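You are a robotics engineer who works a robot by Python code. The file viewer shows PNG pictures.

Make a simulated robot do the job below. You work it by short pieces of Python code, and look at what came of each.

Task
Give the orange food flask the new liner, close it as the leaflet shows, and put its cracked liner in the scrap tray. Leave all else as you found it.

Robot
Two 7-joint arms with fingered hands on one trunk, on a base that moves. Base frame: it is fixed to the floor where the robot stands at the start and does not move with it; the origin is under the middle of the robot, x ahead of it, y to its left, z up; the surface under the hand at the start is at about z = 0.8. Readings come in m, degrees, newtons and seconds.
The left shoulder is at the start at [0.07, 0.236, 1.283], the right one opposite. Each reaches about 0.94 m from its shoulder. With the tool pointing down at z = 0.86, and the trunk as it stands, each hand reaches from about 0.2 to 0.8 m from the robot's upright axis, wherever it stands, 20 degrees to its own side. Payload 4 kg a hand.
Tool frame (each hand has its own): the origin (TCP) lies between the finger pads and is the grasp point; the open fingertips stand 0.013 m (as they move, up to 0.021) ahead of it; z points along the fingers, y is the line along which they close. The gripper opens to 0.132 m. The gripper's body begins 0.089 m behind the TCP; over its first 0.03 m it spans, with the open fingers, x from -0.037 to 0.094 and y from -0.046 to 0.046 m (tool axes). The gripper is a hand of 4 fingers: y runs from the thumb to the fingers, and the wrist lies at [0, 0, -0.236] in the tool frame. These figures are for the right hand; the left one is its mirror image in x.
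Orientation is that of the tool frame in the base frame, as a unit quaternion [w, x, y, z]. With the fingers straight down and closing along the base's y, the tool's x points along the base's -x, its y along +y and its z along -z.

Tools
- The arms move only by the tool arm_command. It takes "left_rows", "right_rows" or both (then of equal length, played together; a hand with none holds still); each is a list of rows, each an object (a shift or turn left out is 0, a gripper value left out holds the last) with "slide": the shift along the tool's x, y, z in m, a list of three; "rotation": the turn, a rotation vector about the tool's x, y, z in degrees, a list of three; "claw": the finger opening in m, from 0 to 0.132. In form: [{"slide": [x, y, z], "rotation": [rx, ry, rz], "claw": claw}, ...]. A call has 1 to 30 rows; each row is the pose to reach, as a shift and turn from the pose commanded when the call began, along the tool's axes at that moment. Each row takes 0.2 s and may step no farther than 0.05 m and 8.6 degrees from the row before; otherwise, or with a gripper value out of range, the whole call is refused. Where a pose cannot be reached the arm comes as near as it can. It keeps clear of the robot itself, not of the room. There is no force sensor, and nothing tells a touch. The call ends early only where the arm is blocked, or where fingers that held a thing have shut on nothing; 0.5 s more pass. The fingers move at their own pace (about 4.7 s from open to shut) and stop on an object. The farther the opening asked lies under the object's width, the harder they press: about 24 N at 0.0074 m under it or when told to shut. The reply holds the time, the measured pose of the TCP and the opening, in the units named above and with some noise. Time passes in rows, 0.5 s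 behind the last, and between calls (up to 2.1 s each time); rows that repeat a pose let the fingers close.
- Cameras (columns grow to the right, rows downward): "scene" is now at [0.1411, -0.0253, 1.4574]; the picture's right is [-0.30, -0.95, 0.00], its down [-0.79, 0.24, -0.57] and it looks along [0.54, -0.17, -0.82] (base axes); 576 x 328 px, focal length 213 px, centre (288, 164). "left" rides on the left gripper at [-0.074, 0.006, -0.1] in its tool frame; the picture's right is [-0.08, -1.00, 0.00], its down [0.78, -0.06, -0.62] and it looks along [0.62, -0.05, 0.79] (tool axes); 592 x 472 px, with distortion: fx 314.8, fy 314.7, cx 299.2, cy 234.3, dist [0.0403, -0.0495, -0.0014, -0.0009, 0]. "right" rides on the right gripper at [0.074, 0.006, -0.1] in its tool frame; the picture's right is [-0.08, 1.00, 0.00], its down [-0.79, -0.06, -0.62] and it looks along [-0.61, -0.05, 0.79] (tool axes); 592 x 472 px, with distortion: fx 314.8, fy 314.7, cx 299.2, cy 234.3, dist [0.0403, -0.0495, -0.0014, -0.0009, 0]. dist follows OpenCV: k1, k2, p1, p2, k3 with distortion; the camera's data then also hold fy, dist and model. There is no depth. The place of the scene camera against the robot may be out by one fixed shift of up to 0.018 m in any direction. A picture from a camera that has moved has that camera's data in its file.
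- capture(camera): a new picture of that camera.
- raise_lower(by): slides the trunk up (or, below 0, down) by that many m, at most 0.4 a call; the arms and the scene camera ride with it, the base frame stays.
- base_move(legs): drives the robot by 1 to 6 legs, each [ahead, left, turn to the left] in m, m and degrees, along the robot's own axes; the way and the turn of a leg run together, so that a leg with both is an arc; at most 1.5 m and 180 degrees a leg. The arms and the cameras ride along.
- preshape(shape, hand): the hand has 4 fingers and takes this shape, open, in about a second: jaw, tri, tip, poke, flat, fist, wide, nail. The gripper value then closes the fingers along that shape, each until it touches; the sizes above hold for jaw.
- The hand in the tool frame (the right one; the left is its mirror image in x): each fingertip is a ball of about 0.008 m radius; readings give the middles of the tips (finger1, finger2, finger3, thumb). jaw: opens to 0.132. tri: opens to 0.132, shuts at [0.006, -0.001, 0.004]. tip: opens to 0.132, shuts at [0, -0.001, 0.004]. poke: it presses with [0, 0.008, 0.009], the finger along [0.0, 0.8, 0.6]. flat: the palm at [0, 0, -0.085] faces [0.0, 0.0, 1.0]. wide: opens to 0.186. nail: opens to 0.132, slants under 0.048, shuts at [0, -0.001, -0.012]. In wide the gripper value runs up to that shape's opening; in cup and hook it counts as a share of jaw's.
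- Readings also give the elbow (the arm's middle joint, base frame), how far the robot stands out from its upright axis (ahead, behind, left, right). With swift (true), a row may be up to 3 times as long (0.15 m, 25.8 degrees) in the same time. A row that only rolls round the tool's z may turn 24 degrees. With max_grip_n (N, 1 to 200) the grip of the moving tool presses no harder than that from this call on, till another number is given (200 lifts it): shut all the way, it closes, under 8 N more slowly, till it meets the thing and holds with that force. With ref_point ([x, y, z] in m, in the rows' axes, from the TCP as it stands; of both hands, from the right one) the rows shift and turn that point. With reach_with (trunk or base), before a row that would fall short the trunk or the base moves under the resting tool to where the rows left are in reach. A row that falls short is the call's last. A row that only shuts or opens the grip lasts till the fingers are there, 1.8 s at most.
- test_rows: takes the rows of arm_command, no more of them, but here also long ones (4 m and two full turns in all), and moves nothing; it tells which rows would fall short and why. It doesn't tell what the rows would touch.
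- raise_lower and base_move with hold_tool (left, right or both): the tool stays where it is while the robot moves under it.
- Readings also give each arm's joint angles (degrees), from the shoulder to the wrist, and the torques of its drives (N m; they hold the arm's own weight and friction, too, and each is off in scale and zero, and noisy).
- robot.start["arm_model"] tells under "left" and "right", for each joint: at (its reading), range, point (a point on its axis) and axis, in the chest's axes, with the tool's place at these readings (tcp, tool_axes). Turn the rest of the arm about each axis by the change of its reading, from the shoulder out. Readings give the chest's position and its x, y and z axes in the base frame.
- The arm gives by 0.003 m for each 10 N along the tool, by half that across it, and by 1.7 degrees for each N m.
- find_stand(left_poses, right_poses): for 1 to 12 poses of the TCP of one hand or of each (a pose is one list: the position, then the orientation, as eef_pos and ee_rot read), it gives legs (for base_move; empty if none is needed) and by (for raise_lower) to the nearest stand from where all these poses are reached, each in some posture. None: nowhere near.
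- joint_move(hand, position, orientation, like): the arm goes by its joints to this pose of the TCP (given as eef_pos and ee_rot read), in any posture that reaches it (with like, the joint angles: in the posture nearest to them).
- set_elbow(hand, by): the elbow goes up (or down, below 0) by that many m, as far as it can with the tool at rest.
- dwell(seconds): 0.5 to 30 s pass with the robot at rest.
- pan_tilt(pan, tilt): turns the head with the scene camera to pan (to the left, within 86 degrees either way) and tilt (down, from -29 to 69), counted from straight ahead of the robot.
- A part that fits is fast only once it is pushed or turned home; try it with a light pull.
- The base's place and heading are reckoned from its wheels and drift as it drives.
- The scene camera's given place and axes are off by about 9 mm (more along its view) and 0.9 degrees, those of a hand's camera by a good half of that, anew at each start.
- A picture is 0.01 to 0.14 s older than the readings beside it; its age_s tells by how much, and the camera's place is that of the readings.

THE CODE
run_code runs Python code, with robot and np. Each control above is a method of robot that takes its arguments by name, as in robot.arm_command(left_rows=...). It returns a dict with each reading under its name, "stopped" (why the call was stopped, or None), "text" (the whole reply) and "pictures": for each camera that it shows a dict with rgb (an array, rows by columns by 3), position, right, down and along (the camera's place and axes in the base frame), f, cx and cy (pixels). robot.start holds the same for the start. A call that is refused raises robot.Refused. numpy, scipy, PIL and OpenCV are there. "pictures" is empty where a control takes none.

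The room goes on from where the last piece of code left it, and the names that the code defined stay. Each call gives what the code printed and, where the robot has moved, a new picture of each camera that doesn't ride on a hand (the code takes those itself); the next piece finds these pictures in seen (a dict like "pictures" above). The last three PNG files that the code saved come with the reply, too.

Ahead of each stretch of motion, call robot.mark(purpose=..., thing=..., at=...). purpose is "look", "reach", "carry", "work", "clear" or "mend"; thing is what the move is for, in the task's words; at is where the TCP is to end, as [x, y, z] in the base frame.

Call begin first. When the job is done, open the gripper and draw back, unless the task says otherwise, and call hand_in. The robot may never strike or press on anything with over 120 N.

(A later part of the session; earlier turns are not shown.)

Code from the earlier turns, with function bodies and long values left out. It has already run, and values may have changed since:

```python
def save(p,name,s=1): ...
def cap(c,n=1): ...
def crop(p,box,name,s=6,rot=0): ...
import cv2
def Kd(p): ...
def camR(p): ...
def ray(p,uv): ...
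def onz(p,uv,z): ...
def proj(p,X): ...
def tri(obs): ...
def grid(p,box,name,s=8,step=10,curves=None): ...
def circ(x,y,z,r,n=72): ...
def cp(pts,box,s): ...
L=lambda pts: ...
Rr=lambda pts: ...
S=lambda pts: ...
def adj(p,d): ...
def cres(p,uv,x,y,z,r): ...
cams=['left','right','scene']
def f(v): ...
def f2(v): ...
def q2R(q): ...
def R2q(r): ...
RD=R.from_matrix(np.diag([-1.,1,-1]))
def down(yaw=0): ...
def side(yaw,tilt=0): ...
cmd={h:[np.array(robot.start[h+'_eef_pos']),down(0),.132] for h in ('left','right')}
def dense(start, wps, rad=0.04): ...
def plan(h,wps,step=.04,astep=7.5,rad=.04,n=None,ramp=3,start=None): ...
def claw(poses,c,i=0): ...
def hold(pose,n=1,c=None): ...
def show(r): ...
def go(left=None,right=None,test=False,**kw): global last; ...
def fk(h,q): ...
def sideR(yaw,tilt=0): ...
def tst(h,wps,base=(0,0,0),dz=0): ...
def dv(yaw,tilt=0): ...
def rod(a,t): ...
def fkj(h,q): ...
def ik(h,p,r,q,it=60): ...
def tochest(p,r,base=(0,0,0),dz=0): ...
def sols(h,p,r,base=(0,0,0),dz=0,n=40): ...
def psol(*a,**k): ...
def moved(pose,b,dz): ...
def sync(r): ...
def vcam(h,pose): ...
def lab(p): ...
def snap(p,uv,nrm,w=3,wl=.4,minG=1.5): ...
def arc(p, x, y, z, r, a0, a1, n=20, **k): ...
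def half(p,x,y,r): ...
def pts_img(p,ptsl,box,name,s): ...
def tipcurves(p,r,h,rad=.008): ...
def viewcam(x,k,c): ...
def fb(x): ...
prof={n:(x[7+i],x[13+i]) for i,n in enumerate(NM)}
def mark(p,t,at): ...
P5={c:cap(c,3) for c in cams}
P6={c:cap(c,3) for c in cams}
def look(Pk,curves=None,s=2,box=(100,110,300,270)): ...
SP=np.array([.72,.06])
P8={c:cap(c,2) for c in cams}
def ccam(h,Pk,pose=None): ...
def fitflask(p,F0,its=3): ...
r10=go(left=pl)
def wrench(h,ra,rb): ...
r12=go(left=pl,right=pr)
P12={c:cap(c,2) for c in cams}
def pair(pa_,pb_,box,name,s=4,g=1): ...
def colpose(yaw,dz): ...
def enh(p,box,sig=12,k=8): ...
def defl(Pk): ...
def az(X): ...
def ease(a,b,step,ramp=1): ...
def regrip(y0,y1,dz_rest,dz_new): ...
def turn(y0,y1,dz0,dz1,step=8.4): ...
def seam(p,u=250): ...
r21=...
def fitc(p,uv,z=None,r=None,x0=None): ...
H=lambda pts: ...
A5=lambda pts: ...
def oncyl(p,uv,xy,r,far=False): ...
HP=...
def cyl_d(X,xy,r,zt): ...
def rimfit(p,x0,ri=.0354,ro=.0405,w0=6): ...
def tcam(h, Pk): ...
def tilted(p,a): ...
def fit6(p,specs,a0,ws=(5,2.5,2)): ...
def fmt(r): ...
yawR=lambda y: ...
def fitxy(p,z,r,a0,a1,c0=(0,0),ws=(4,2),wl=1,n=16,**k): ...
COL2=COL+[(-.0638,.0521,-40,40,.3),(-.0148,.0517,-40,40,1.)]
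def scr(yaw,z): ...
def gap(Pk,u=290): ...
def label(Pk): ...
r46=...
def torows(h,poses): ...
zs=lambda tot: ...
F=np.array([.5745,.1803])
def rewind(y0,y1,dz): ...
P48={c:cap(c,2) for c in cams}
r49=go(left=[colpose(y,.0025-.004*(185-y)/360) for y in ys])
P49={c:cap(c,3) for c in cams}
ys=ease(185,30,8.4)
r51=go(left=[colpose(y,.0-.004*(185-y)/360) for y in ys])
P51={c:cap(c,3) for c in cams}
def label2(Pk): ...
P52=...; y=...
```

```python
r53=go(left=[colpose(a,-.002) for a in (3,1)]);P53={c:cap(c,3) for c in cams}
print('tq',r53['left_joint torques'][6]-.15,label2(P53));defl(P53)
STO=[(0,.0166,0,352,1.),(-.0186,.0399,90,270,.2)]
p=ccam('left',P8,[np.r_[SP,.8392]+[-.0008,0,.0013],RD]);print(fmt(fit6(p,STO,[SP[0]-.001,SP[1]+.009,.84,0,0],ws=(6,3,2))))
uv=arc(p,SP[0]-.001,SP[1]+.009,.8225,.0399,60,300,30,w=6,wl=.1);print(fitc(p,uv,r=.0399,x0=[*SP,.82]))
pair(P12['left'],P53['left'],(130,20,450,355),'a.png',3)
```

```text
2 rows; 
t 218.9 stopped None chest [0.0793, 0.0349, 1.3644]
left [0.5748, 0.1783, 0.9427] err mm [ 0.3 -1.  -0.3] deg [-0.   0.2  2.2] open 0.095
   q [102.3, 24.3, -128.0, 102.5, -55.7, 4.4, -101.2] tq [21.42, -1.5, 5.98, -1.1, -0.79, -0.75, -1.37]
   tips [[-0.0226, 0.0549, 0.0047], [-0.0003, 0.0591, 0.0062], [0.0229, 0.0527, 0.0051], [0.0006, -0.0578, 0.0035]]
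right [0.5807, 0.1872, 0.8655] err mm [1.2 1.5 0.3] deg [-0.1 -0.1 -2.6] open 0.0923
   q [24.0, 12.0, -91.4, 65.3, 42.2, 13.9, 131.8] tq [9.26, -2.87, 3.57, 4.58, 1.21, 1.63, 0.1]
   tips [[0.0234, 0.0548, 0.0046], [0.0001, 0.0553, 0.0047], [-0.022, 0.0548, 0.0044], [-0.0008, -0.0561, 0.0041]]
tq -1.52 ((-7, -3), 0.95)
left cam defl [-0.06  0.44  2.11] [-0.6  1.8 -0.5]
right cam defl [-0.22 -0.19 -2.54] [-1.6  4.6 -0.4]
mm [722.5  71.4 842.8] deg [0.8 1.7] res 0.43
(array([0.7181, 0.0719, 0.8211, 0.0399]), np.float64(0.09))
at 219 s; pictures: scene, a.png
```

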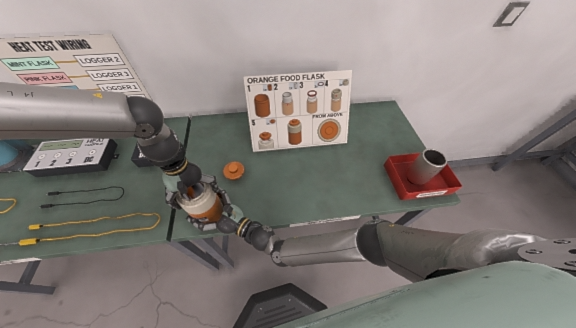

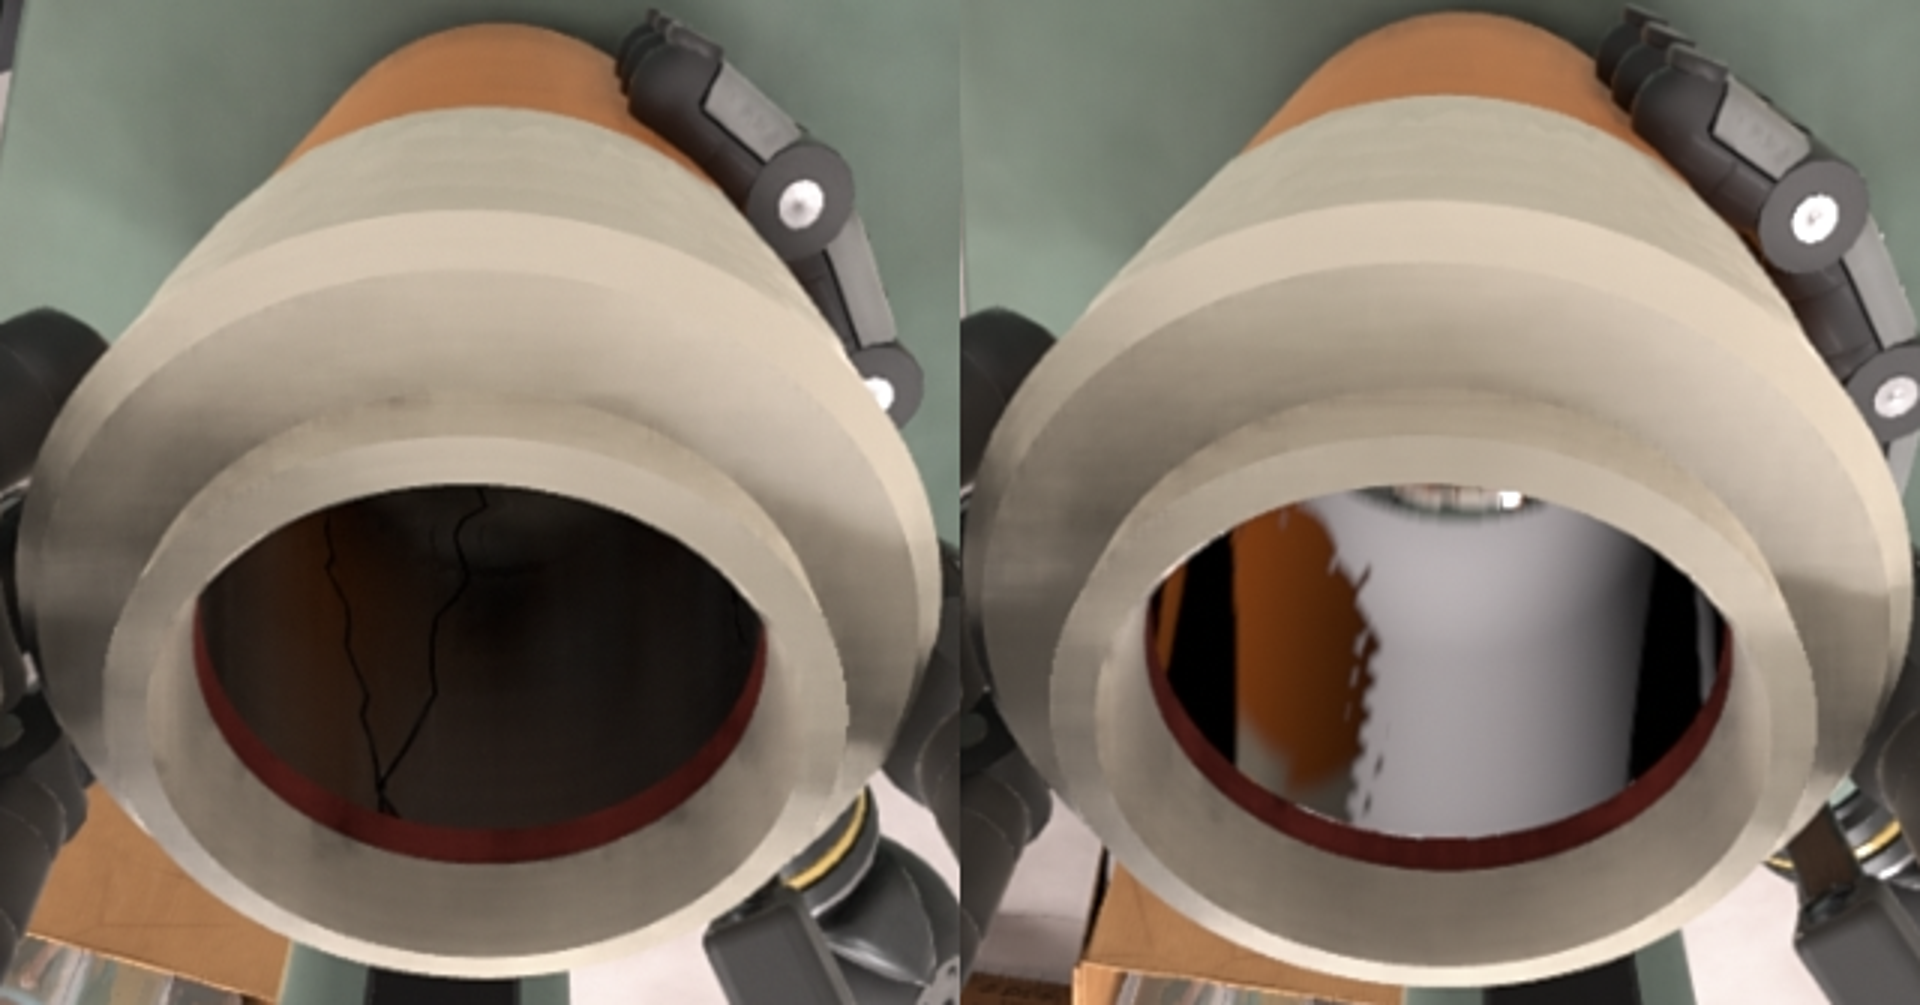

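```python
mark('clear','collar of the flask',(*F,1.03))
pl=[colpose(4,-.002),colpose(6,-.002)];pl+=hold(pl[-1],1,.12)
r54=go(left=pl);P54={c:cap(c,2) for c in cams}
fc=fit6(ccam('left',P54),COL2,[*F,.976,0,0],ws=(4,2,2));print(fmt(fc))
SP2=np.array([.7195,.0715])
mark('reach','stopper of the flask',(*SP2,.84))
pl=plan('left',[((*F,1.03),down(5),.03),((.71,.11,1.02),RD,.06),((*SP2,.92),RD,.02),((*SP2,.875),RD)],step=.038,ramp=2)
i=next(i for i,a in enumerate(pl) if a[0][2]>1.0);pl[i+1][2]=.06
print([cyl_d(l[0]+l[1].apply(HP*[-1,1,1]),F,.052,.976) for l in pl])
t=go(left=pl,test=True)
if 'every row' in t['text'] and r54['left_opening']>.115:
    r55=go(left=pl);P55={c:cap(c,4) for c in cams}
    p=ccam('left',P55);c=np.r_[SP2,.8225,.0399]
    for w in (6,3,2):
        uv=arc(p,*c,70,290,30,w=w,wl=.1);c,e=fitc(p,uv,r=.0399,x0=c[:3])
    print(c,e,len(uv));defl(P55)
    look(P55,[circ(*c),circ(c[0],c[1],c[2]+.0186,.0166)])
```

```text
3 rows; 
t 220.8 stopped None chest [0.0796, 0.0348, 1.3644]
left [0.5754, 0.1786, 0.9437] err mm [ 0.8 -0.7  0.7] deg [ 0.1  0.  -0. ] open 0.1211
   q [102.0, 24.4, -127.5, 102.5, -56.2, 3.9, -98.4] tq [20.96, -0.67, 6.93, -0.32, -0.14, -0.03, 0.15]
   tips [[-0.0232, 0.0677, 0.0056], [-0.0007, 0.069, 0.0063], [0.0231, 0.0677, 0.0056], [0.0001, -0.0695, 0.0041]]
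right [0.5776, 0.1872, 0.8646] err mm [-1.9  1.5 -0.6] deg [ 0.  -0.1 -0.1] open 0.0925
   q [25.0, 12.8, -92.0, 65.4, 40.6, 15.5, 132.8] tq [10.28, -3.8, 4.36, 5.09, 1.78, 1.08, 0.07]
   tips [[0.0234, 0.0548, 0.0046], [0.0001, 0.0553, 0.0047], [-0.022, 0.0548, 0.0044], [-0.0008, -0.0561, 0.0041]]
mm [573.4 180.2 976.6] deg [-0.7  0.8] res 0.36
[np.float64(0.024), np.float64(0.025), np.float64(0.042), np.float64(0.047), np.float64(0.044), np.float64(0.047), np.float64(0.056), np.float64(0.064), np.float64(0.07), np.float64(0.074), np.float64(0.075), np.float64(0.075)]
12 every row is in reach
left fingertips at the last pose, as now bent (base frame): [[0.743, 0.14, 0.87], [0.72, 0.141, 0.869], [0.697, 0.14, 0.87], [0.72, 0.002, 0.871]]
12 rows; 
t 224.2 stopped None chest [0.0784, 0.033, 1.363]
left [0.7216, 0.0711, 0.8756] err mm [ 2.1 -0.4  0.6] deg [ 0.2 -0.1  0.1] open 0.06
   q [82.9, -7.6, -127.2, 37.6, -60.3, 22.5, -126.2] tq [25.03, -1.96, 3.35, -3.56, -0.14, -0.02, 0.19]
   tips [[-0.0228, 0.038, 0.0044], [0.0004, 0.038, 0.0048], [0.0229, 0.0377, 0.0055], [-0.0002, -0.0398, 0.0044]]
right [0.5774, 0.1867, 0.8646] err mm [-2.1  1.  -0.6] deg [-0.  -0.1 -0.2] open 0.0925
   q [25.0, 12.9, -92.1, 65.6, 40.7, 15.4, 132.7] tq [10.94, -3.55, 4.81, 5.3, 2.37, 1.01, 0.05]
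   tips [[0.0234, 0.0548, 0.0046], [0.0001, 0.0553, 0.0047], [-0.022, 0.0548, 0.0044], [-0.0008, -0.0561, 0.0041]]
[0.718  0.0718 0.822  0.0399] 0.1 30
left cam defl [ 0.22 -0.2  -0.03] [ 0.7 -1.1  2. ]
right cam defl [-0.07 -0.18 -0.09] [-1.6  0.2 -2.8]
at 224 s; pictures: scene, a.png, b.png, c.png
```

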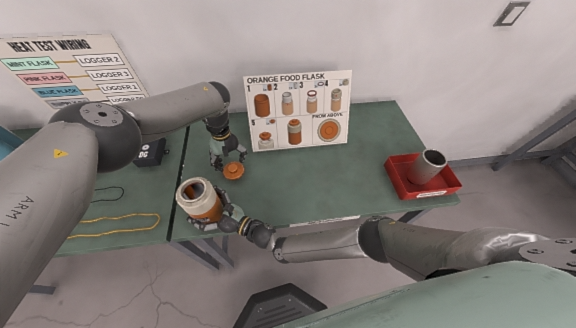

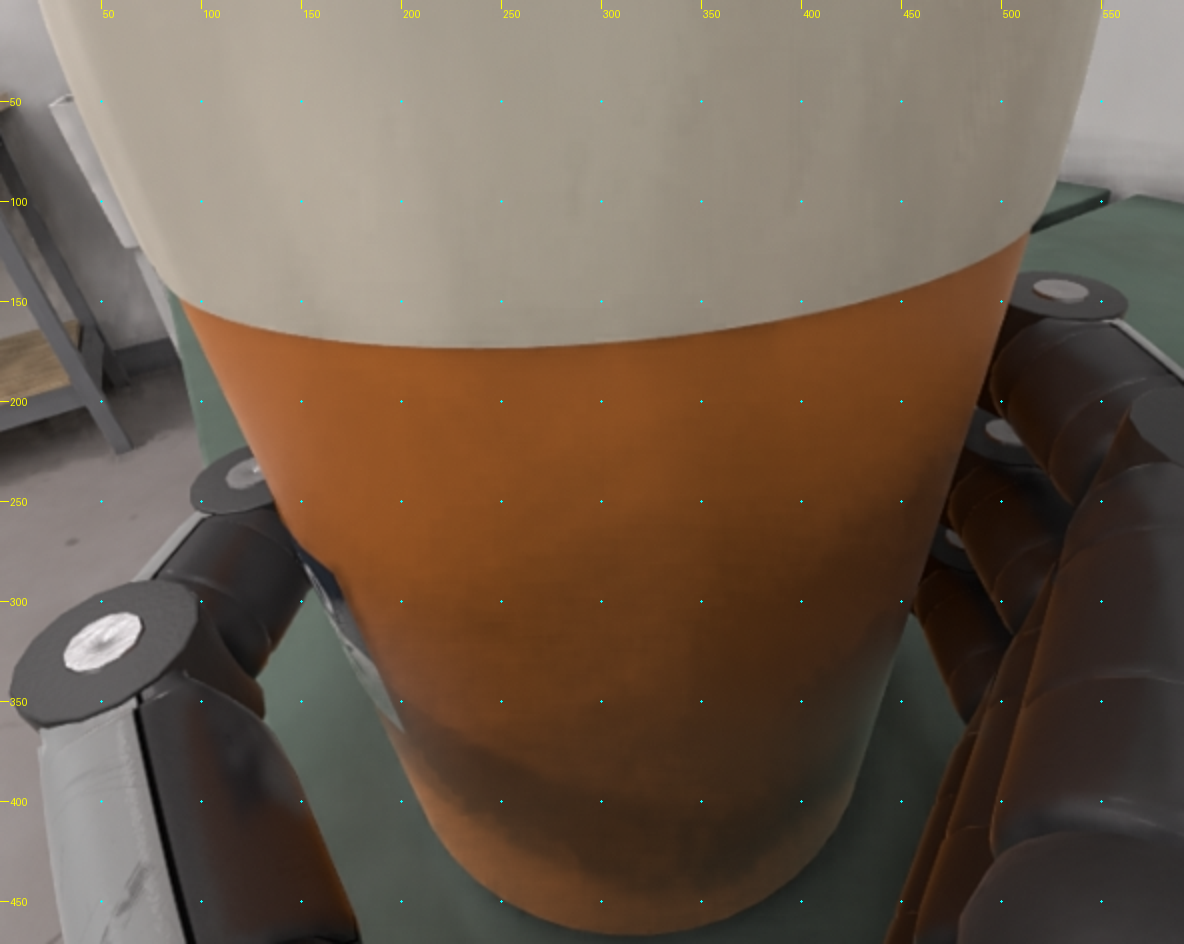

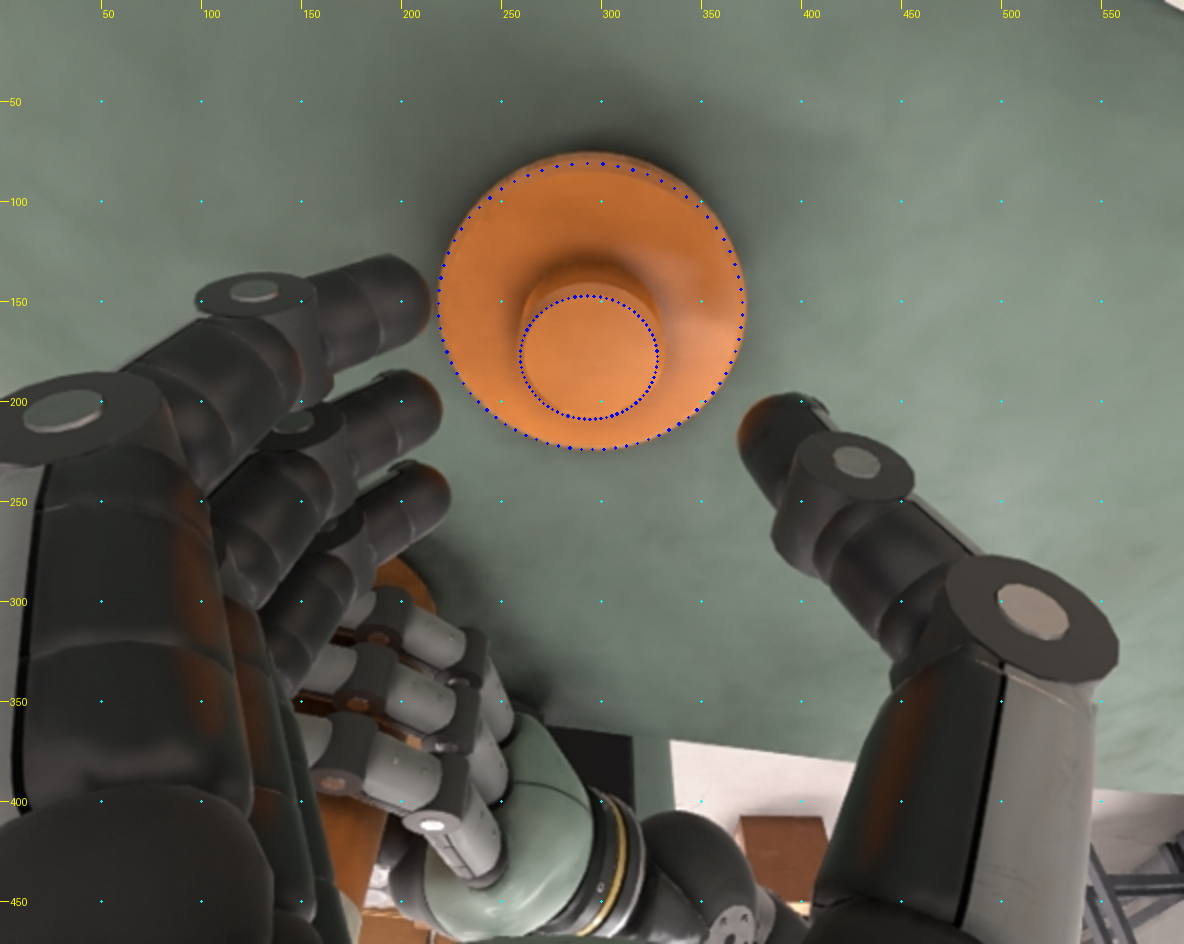

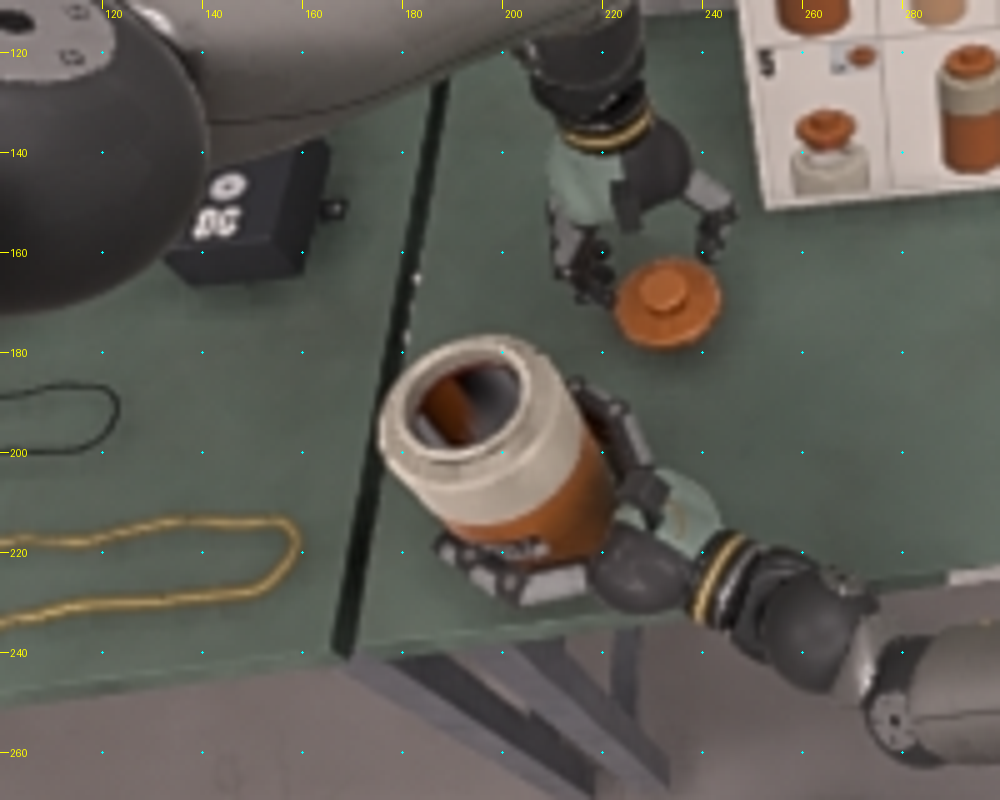

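```python
import inspect
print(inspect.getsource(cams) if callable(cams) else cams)
P56={c:cap(c,2) for c in ('left','right','scene')}
cv=[circ(0.718,0.0718,0.822,0.0399),circ(0.718,0.0718,0.8405,0.0166)]
look(P56,cv)
print(last['text'])
```

```text
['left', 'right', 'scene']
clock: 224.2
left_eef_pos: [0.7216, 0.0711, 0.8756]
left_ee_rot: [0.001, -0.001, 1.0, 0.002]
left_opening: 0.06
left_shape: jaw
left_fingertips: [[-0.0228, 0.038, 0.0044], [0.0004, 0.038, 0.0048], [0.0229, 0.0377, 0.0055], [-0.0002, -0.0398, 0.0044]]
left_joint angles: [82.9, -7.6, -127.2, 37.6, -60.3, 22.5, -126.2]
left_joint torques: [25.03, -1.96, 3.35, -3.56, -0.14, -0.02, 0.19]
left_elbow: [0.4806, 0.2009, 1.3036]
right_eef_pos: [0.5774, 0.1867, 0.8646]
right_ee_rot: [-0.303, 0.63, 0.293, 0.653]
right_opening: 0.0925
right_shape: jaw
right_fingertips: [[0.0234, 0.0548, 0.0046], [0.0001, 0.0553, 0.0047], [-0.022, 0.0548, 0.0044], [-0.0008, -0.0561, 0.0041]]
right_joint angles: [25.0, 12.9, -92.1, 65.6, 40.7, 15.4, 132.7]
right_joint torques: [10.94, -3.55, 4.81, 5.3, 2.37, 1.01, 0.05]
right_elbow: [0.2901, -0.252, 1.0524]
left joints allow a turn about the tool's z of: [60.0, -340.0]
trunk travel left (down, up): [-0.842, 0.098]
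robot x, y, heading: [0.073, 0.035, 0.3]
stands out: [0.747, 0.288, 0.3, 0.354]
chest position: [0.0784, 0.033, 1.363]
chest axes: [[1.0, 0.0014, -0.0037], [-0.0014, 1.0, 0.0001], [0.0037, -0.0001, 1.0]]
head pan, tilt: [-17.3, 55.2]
at 224 s; pictures: a.png, b.png, c.png
```

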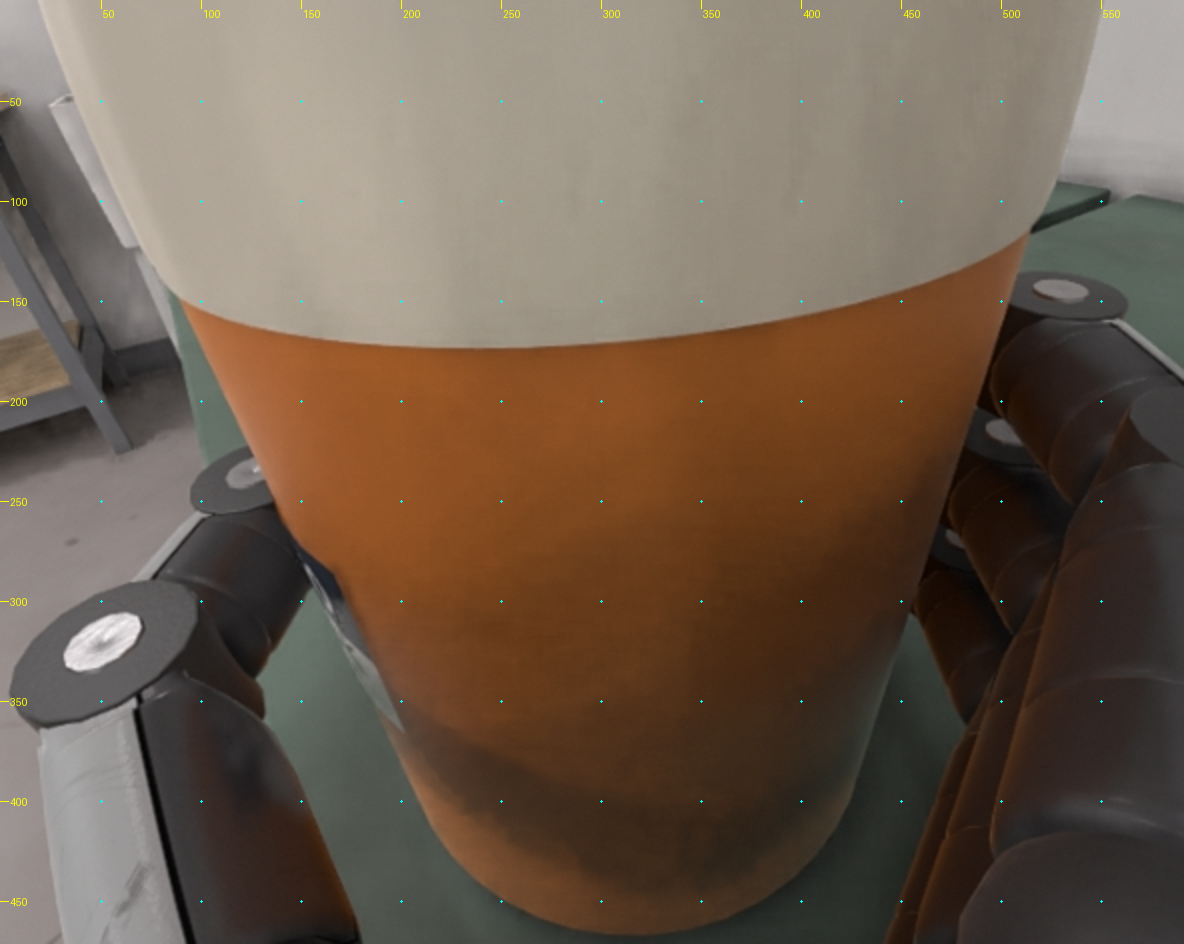

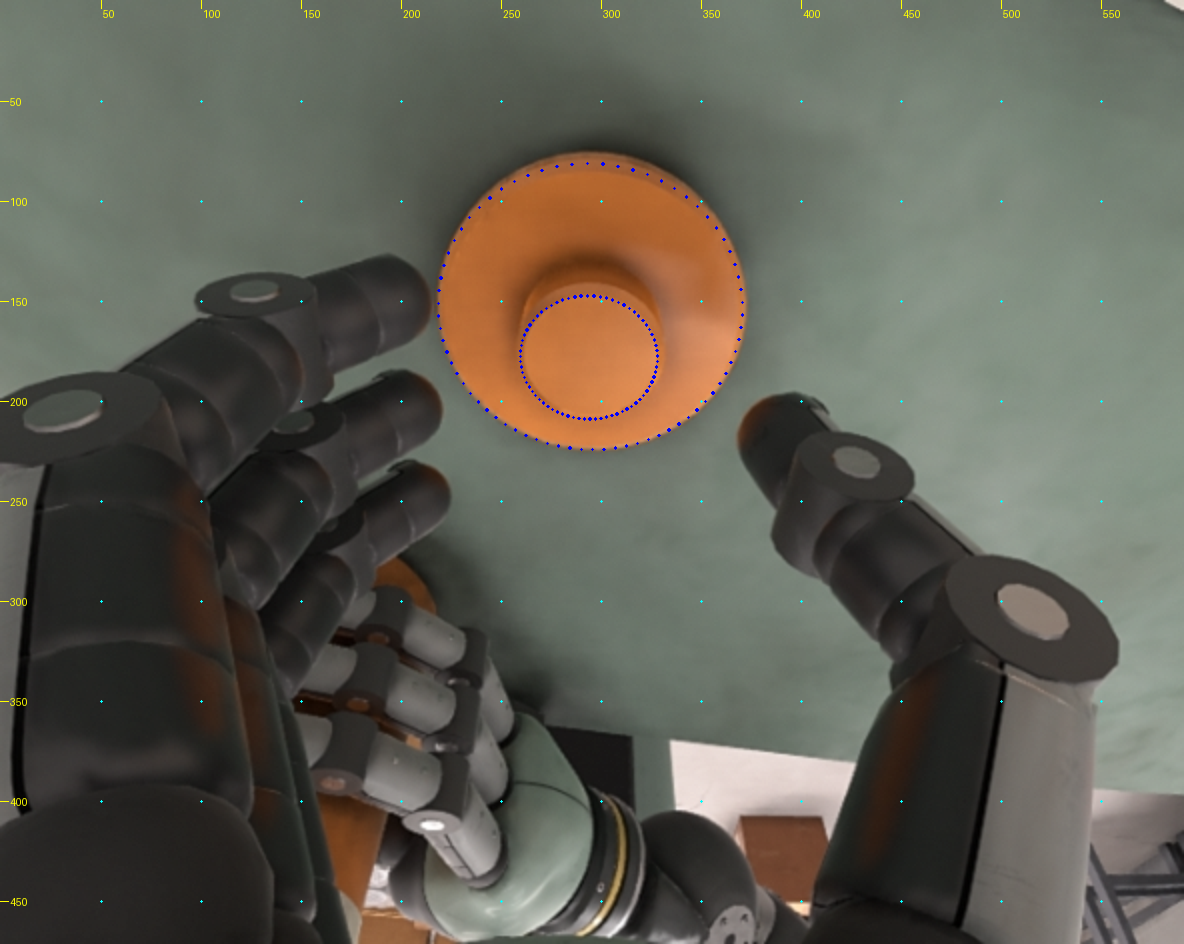

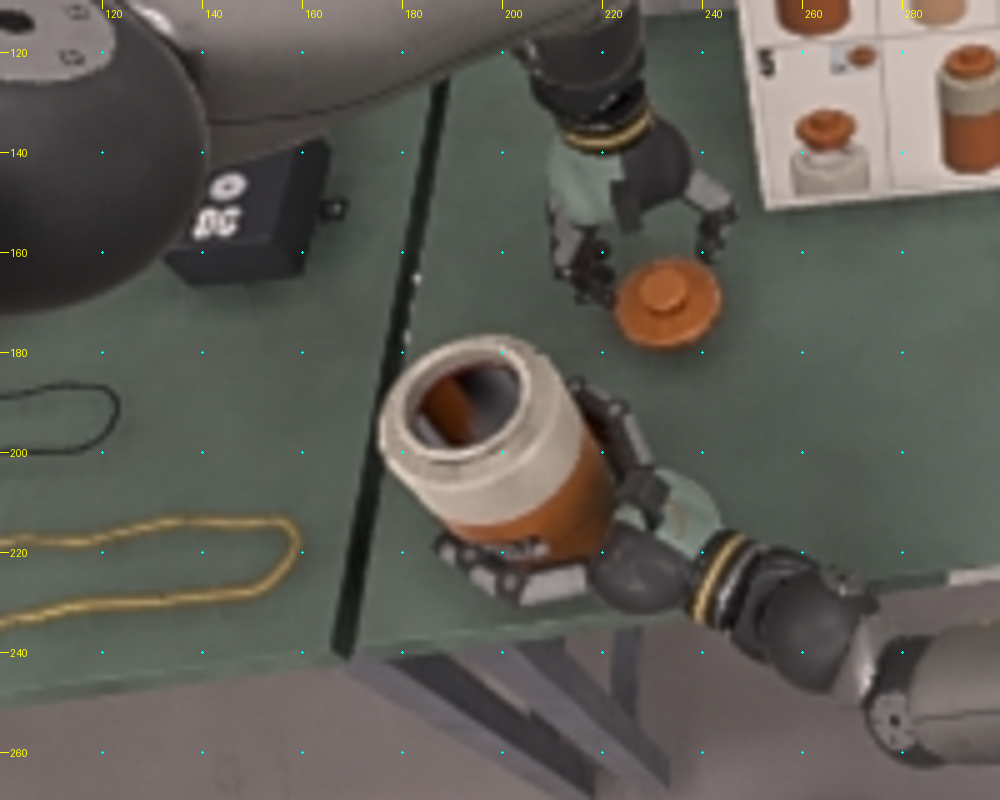

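```python
GS=np.array([0.718,0.072,0.839])
mark('reach','stopper of the flask',GS)
ps=plan('left',[(GS,RD)],step=.02,ramp=2)
claw(ps,0.05,0)
ps+=hold(ps[-1],1,0.024)+hold(ps[-1],1)
r57=go(left=ps)
print(r57['left_fingertips'])
P57={c:cap(c,2) for c in ('left','right','scene')}
cv=[circ(0.720,0.0714,0.822,0.0399),circ(0.720,0.0714,0.8405,0.0166)]
look(P57,cv)
pair(P5['left'],P57['left'],(130,60,480,340),'a.png',2)
```

```text
6 rows; 
t 226.9 stopped None chest [0.0782, 0.0328, 1.363]
left [0.7185, 0.0724, 0.841] err mm [0.5 0.4 2. ] deg [ 0.3 -0.1  0.1] open 0.0257
   q [77.7, -11.4, -132.3, 28.8, -57.1, 26.1, -127.1] tq [23.94, -2.47, 1.9, -3.25, -0.33, -0.07, 0.2]
   tips [[-0.0227, 0.0145, 0.0027], [-0.0001, 0.028, 0.0052], [0.0238, 0.0137, 0.0025], [-0.0002, -0.0191, 0.0022]]
right [0.5794, 0.1861, 0.8646] err mm [-0.1  0.4 -0.6] deg [-0.1 -0.1  0.1] open 0.0925
   q [25.0, 12.8, -92.1, 65.5, 40.7, 15.4, 132.7] tq [10.81, -4.02, 4.24, 4.6, 2.28, 1.17, 0.06]
   tips [[0.0234, 0.0548, 0.0046], [0.0001, 0.0553, 0.0047], [-0.022, 0.0548, 0.0044], [-0.0008, -0.0561, 0.0041]]
[[-0.0227, 0.0145, 0.0027], [-0.0001, 0.028, 0.0052], [0.0238, 0.0137, 0.0025], [-0.0002, -0.0191, 0.0022]]
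at 227 s; pictures: scene, b.png, c.png, a.png
```

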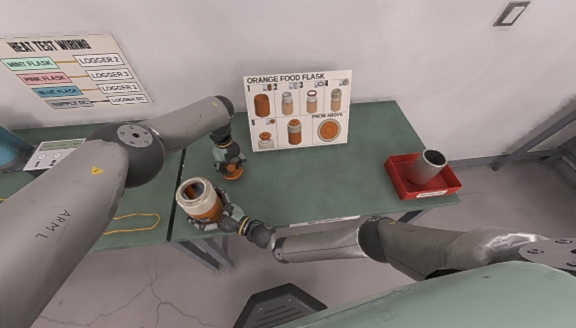

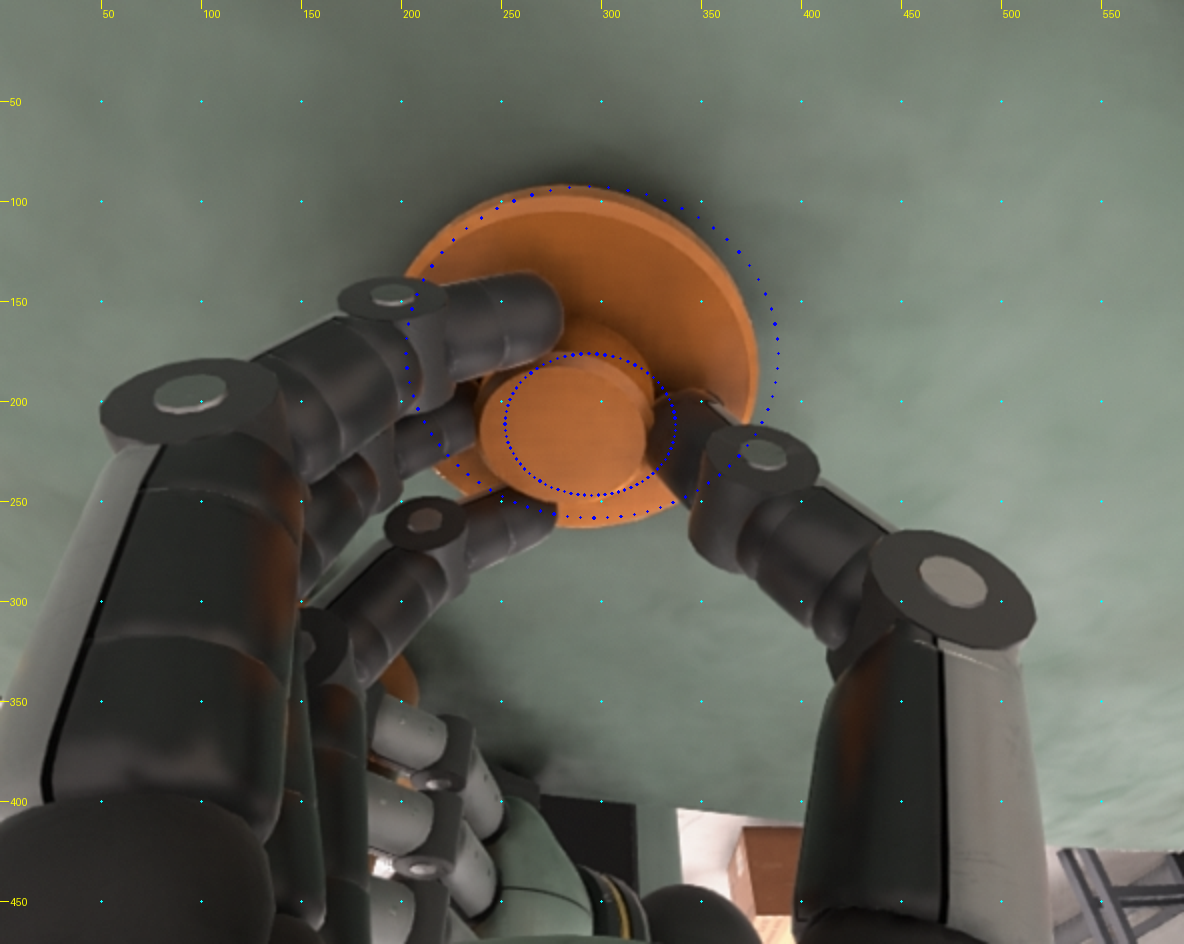

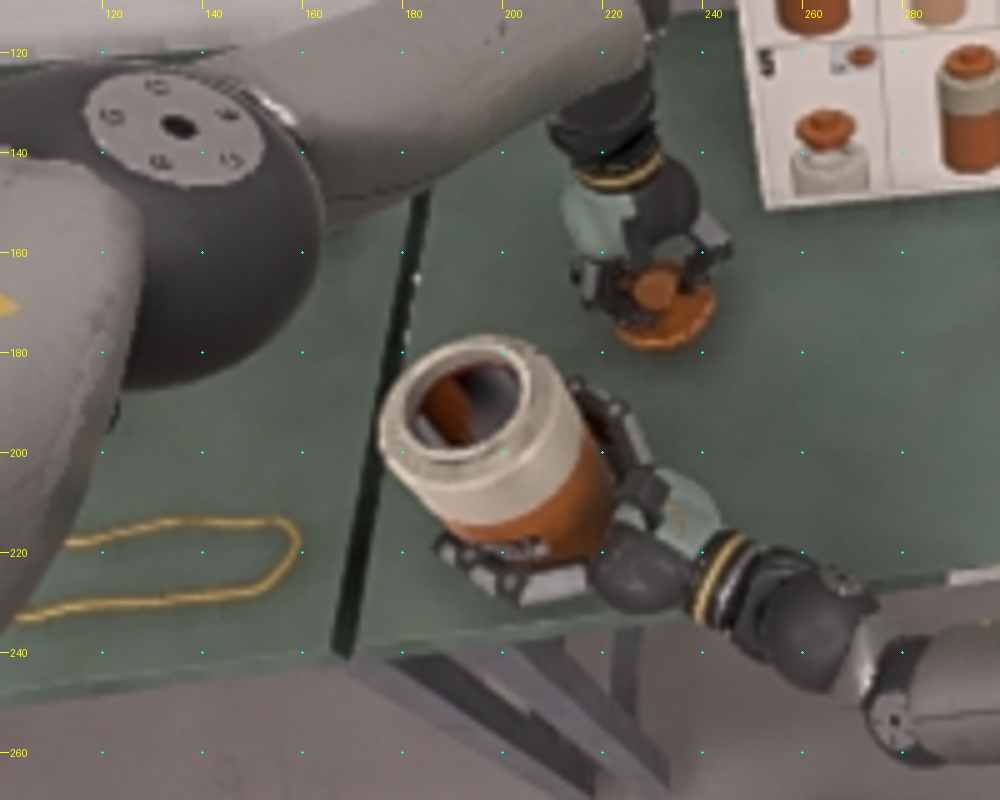

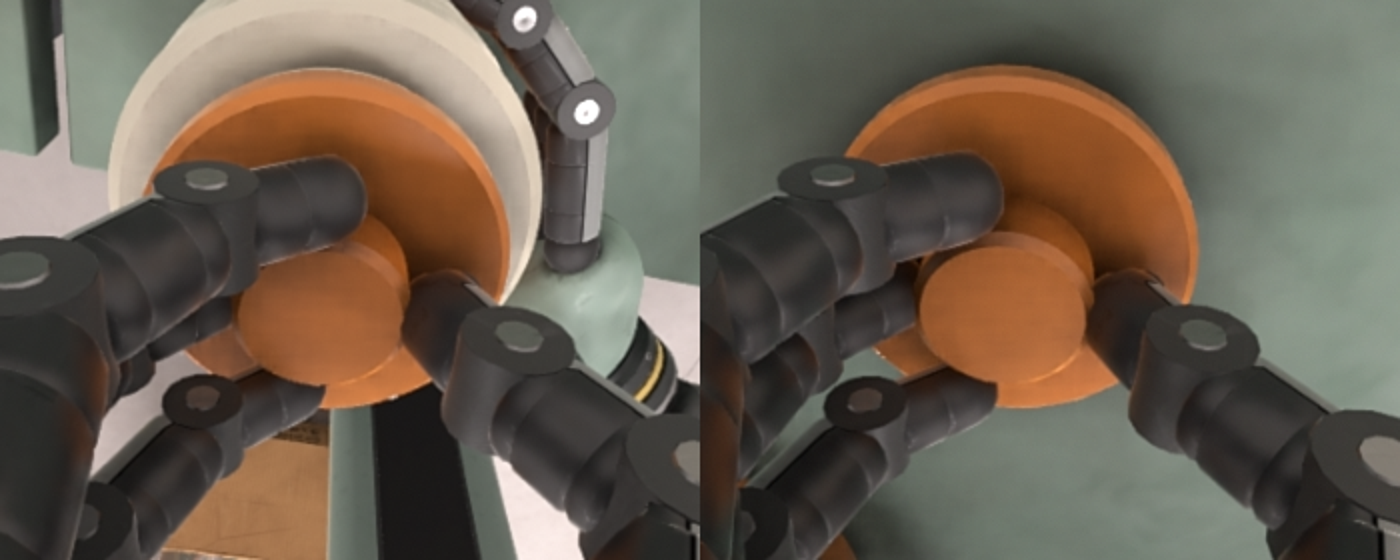

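```python
T=np.array([0.5738,0.1760,0.999])
mark('carry','stopper of the flask',T)
ps=plan('left',[(np.array([0.712,0.076,1.055]),RD,.07),(np.r_[T[:2],1.055],RD,.02),(np.r_[T[:2],1.028],RD)],step=.04)
go(left=ps,test=True)
r58=go(left=ps)
P58={c:cap(c,3) for c in ('left','right','scene')}
look(P58,[circ(*F,0.976,0.0334),circ(*F,*prof['ct'])])
```

```text
13 every row is in reach
left fingertips at the last pose, as now bent (base frame): [[0.597, 0.19, 1.025], [0.574, 0.204, 1.022], [0.551, 0.19, 1.024], [0.574, 0.157, 1.026]]
13 rows; 
t 230.8 stopped None chest [0.0778, 0.0346, 1.3644]
left [0.5744, 0.1744, 1.0283] err mm [ 0.6 -1.6  0.3] deg [ 0.2 -0.1  0.1] open 0.0263
   q [104.9, 29.5, -114.2, 107.0, -70.4, 7.2, -103.9] tq [20.54, -1.25, 7.78, -0.49, -0.07, -0.11, 0.26]
   tips [[-0.0234, 0.018, 0.004], [-0.0002, 0.0242, 0.0059], [0.0229, 0.0174, 0.0047], [-0.0004, -0.0224, 0.0036]]
right [0.5794, 0.1866, 0.8645] err mm [-0.1  0.9 -0.7] deg [ 0.  -0.1 -0.1] open 0.0926
   q [25.0, 12.8, -92.0, 65.4, 40.7, 15.5, 132.8] tq [10.85, -4.28, 4.44, 5.24, 2.04, 0.98, 0.03]
   tips [[0.0234, 0.0548, 0.0046], [0.0001, 0.0553, 0.0047], [-0.022, 0.0548, 0.0044], [-0.0008, -0.0561, 0.0041]]
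at 231 s; pictures: scene, a.png, b.png, c.png
```

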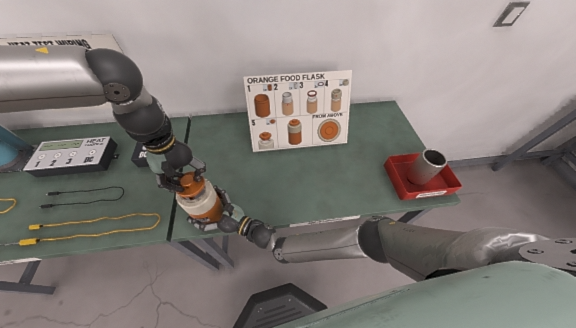

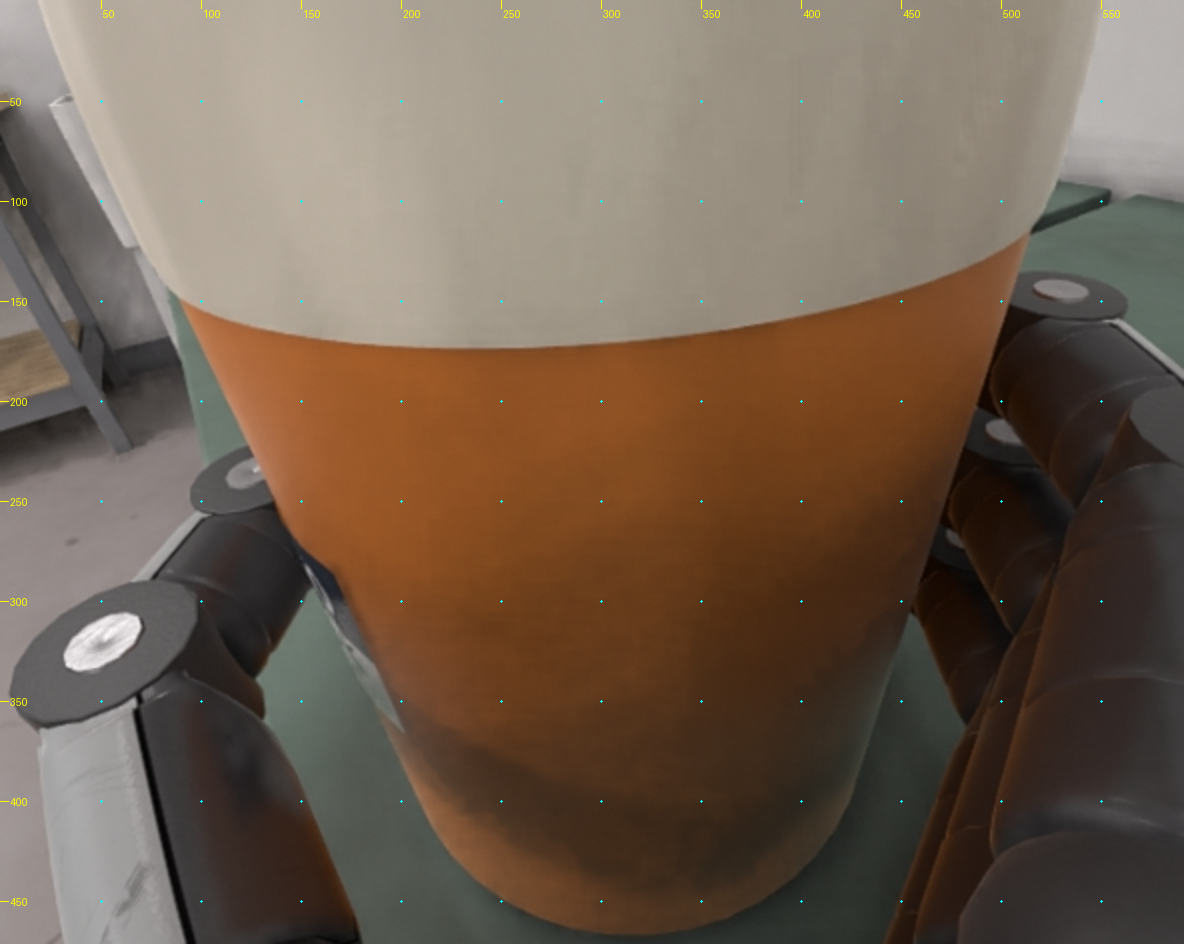

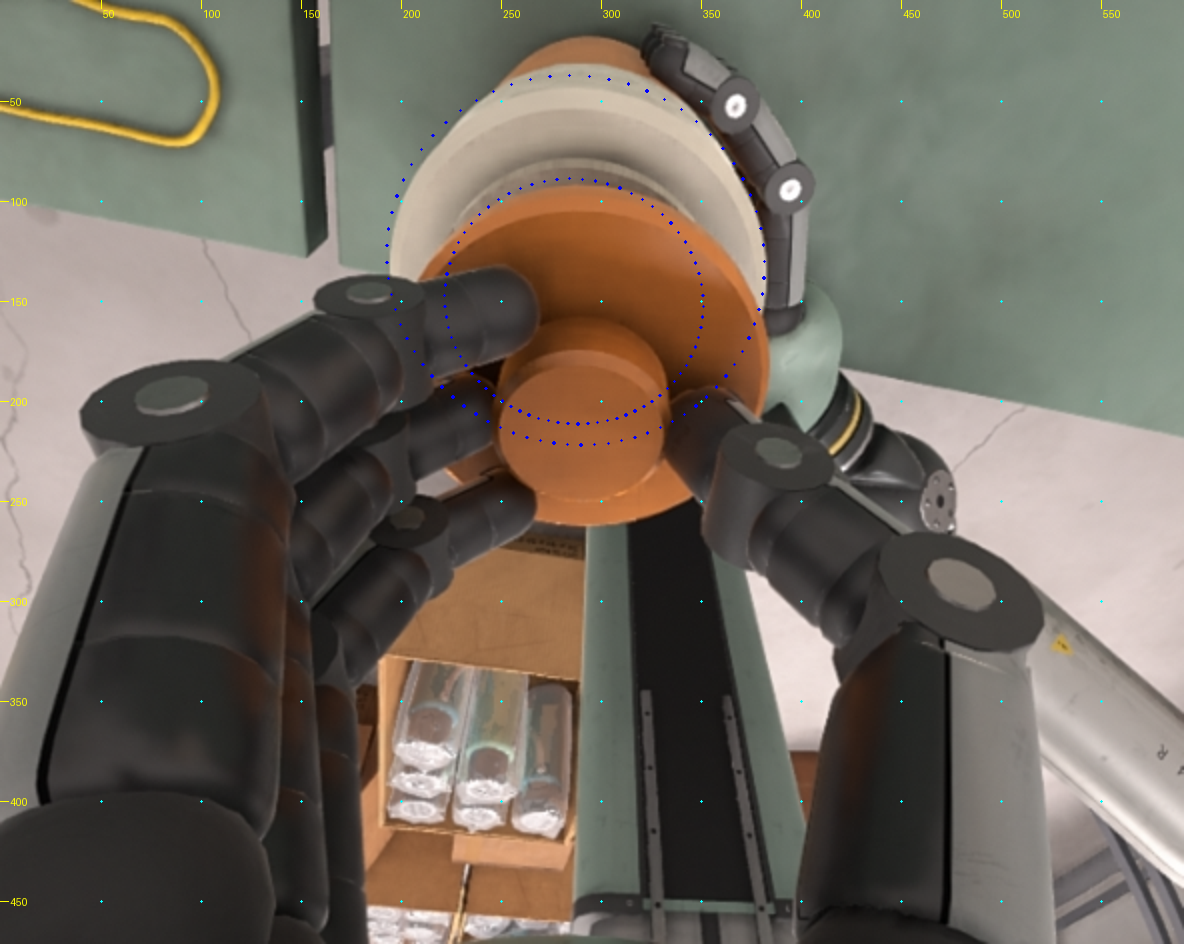

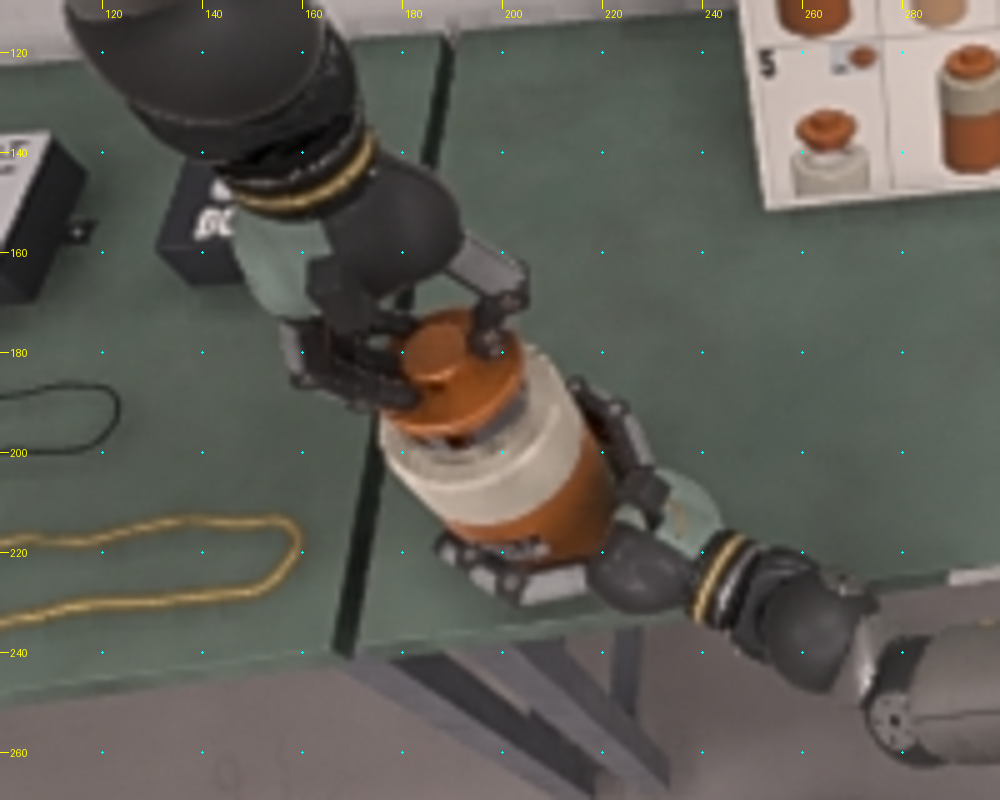

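```python
for nm,Pk,zt in (('P5',P5,1.000),('P6',P6,1.030),('P58',P58,1.028)):
    p=tcam('left',Pk)
    print(nm)
    for k,(a0,a1) in (('ct',(-75,60)),('cb',(-35,35))):
        try: print('  ',k,fitxy(p,prof[k][0]-zt,prof[k][1],a0,a1,(0,0.003 if nm=='P58' else 0),ws=(6,3,2)))
        except Exception as e: print(k,e)
    for k,(a0,a1) in (('sb',(-90,50)),('kt',(-180,170))):
        try: print('  ',k,fitxy(p,prof[k][0]-1.0,prof[k][1],a0,a1,(0,0.001),ws=(3,2)))
        except Exception as e: print(k,e)
pair(P6['left'],P58['left'],(160,0,440,290),'a.png',2.6)
p=tcam('left',P58)
grid(p,(160,0,440,290),'b.png',4,50,curves=[circ(-0.0004,0.0042,prof['ct'][0]-1.028,prof['ct'][1]),circ(-0.0004,0.0042,prof['cb'][0]-1.028,prof['cb'][1]),circ(0,0.001,prof['sb'][0]-1.0,prof['sb'][1]),circ(0,0.001,prof['kt'][0]-1.0,prof['kt'][1])])
```

```text
P5
   ct (array([-0.9,  1.7]), 15, np.float64(0.11))
   cb (array([-1. ,  1.7]), 15, np.float64(0.1))
   sb (array([-0.1,  1.7]), 15, np.float64(0.53))
   kt (array([0.1, 1.1]), 10, np.float64(0.71))
P6
   ct (array([-0.6,  3.1]), 14, np.float64(0.36))
   cb (array([-0.8,  3. ]), 16, np.float64(0.15))
   sb (array([-0.2,  2.1]), 15, np.float64(0.43))
   kt (array([0.2, 0.7]), 11, np.float64(0.97))
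P58
   ct (array([-1.7,  4.3]), 14, np.float64(0.16))
   cb (array([-2.1,  3.9]), 16, np.float64(0.2))
   sb (array([0.5, 1.8]), 15, np.float64(0.19))
   kt (array([0.8, 1.1]), 10, np.float64(0.57))
at 231 s; pictures: a.png, b.png
```

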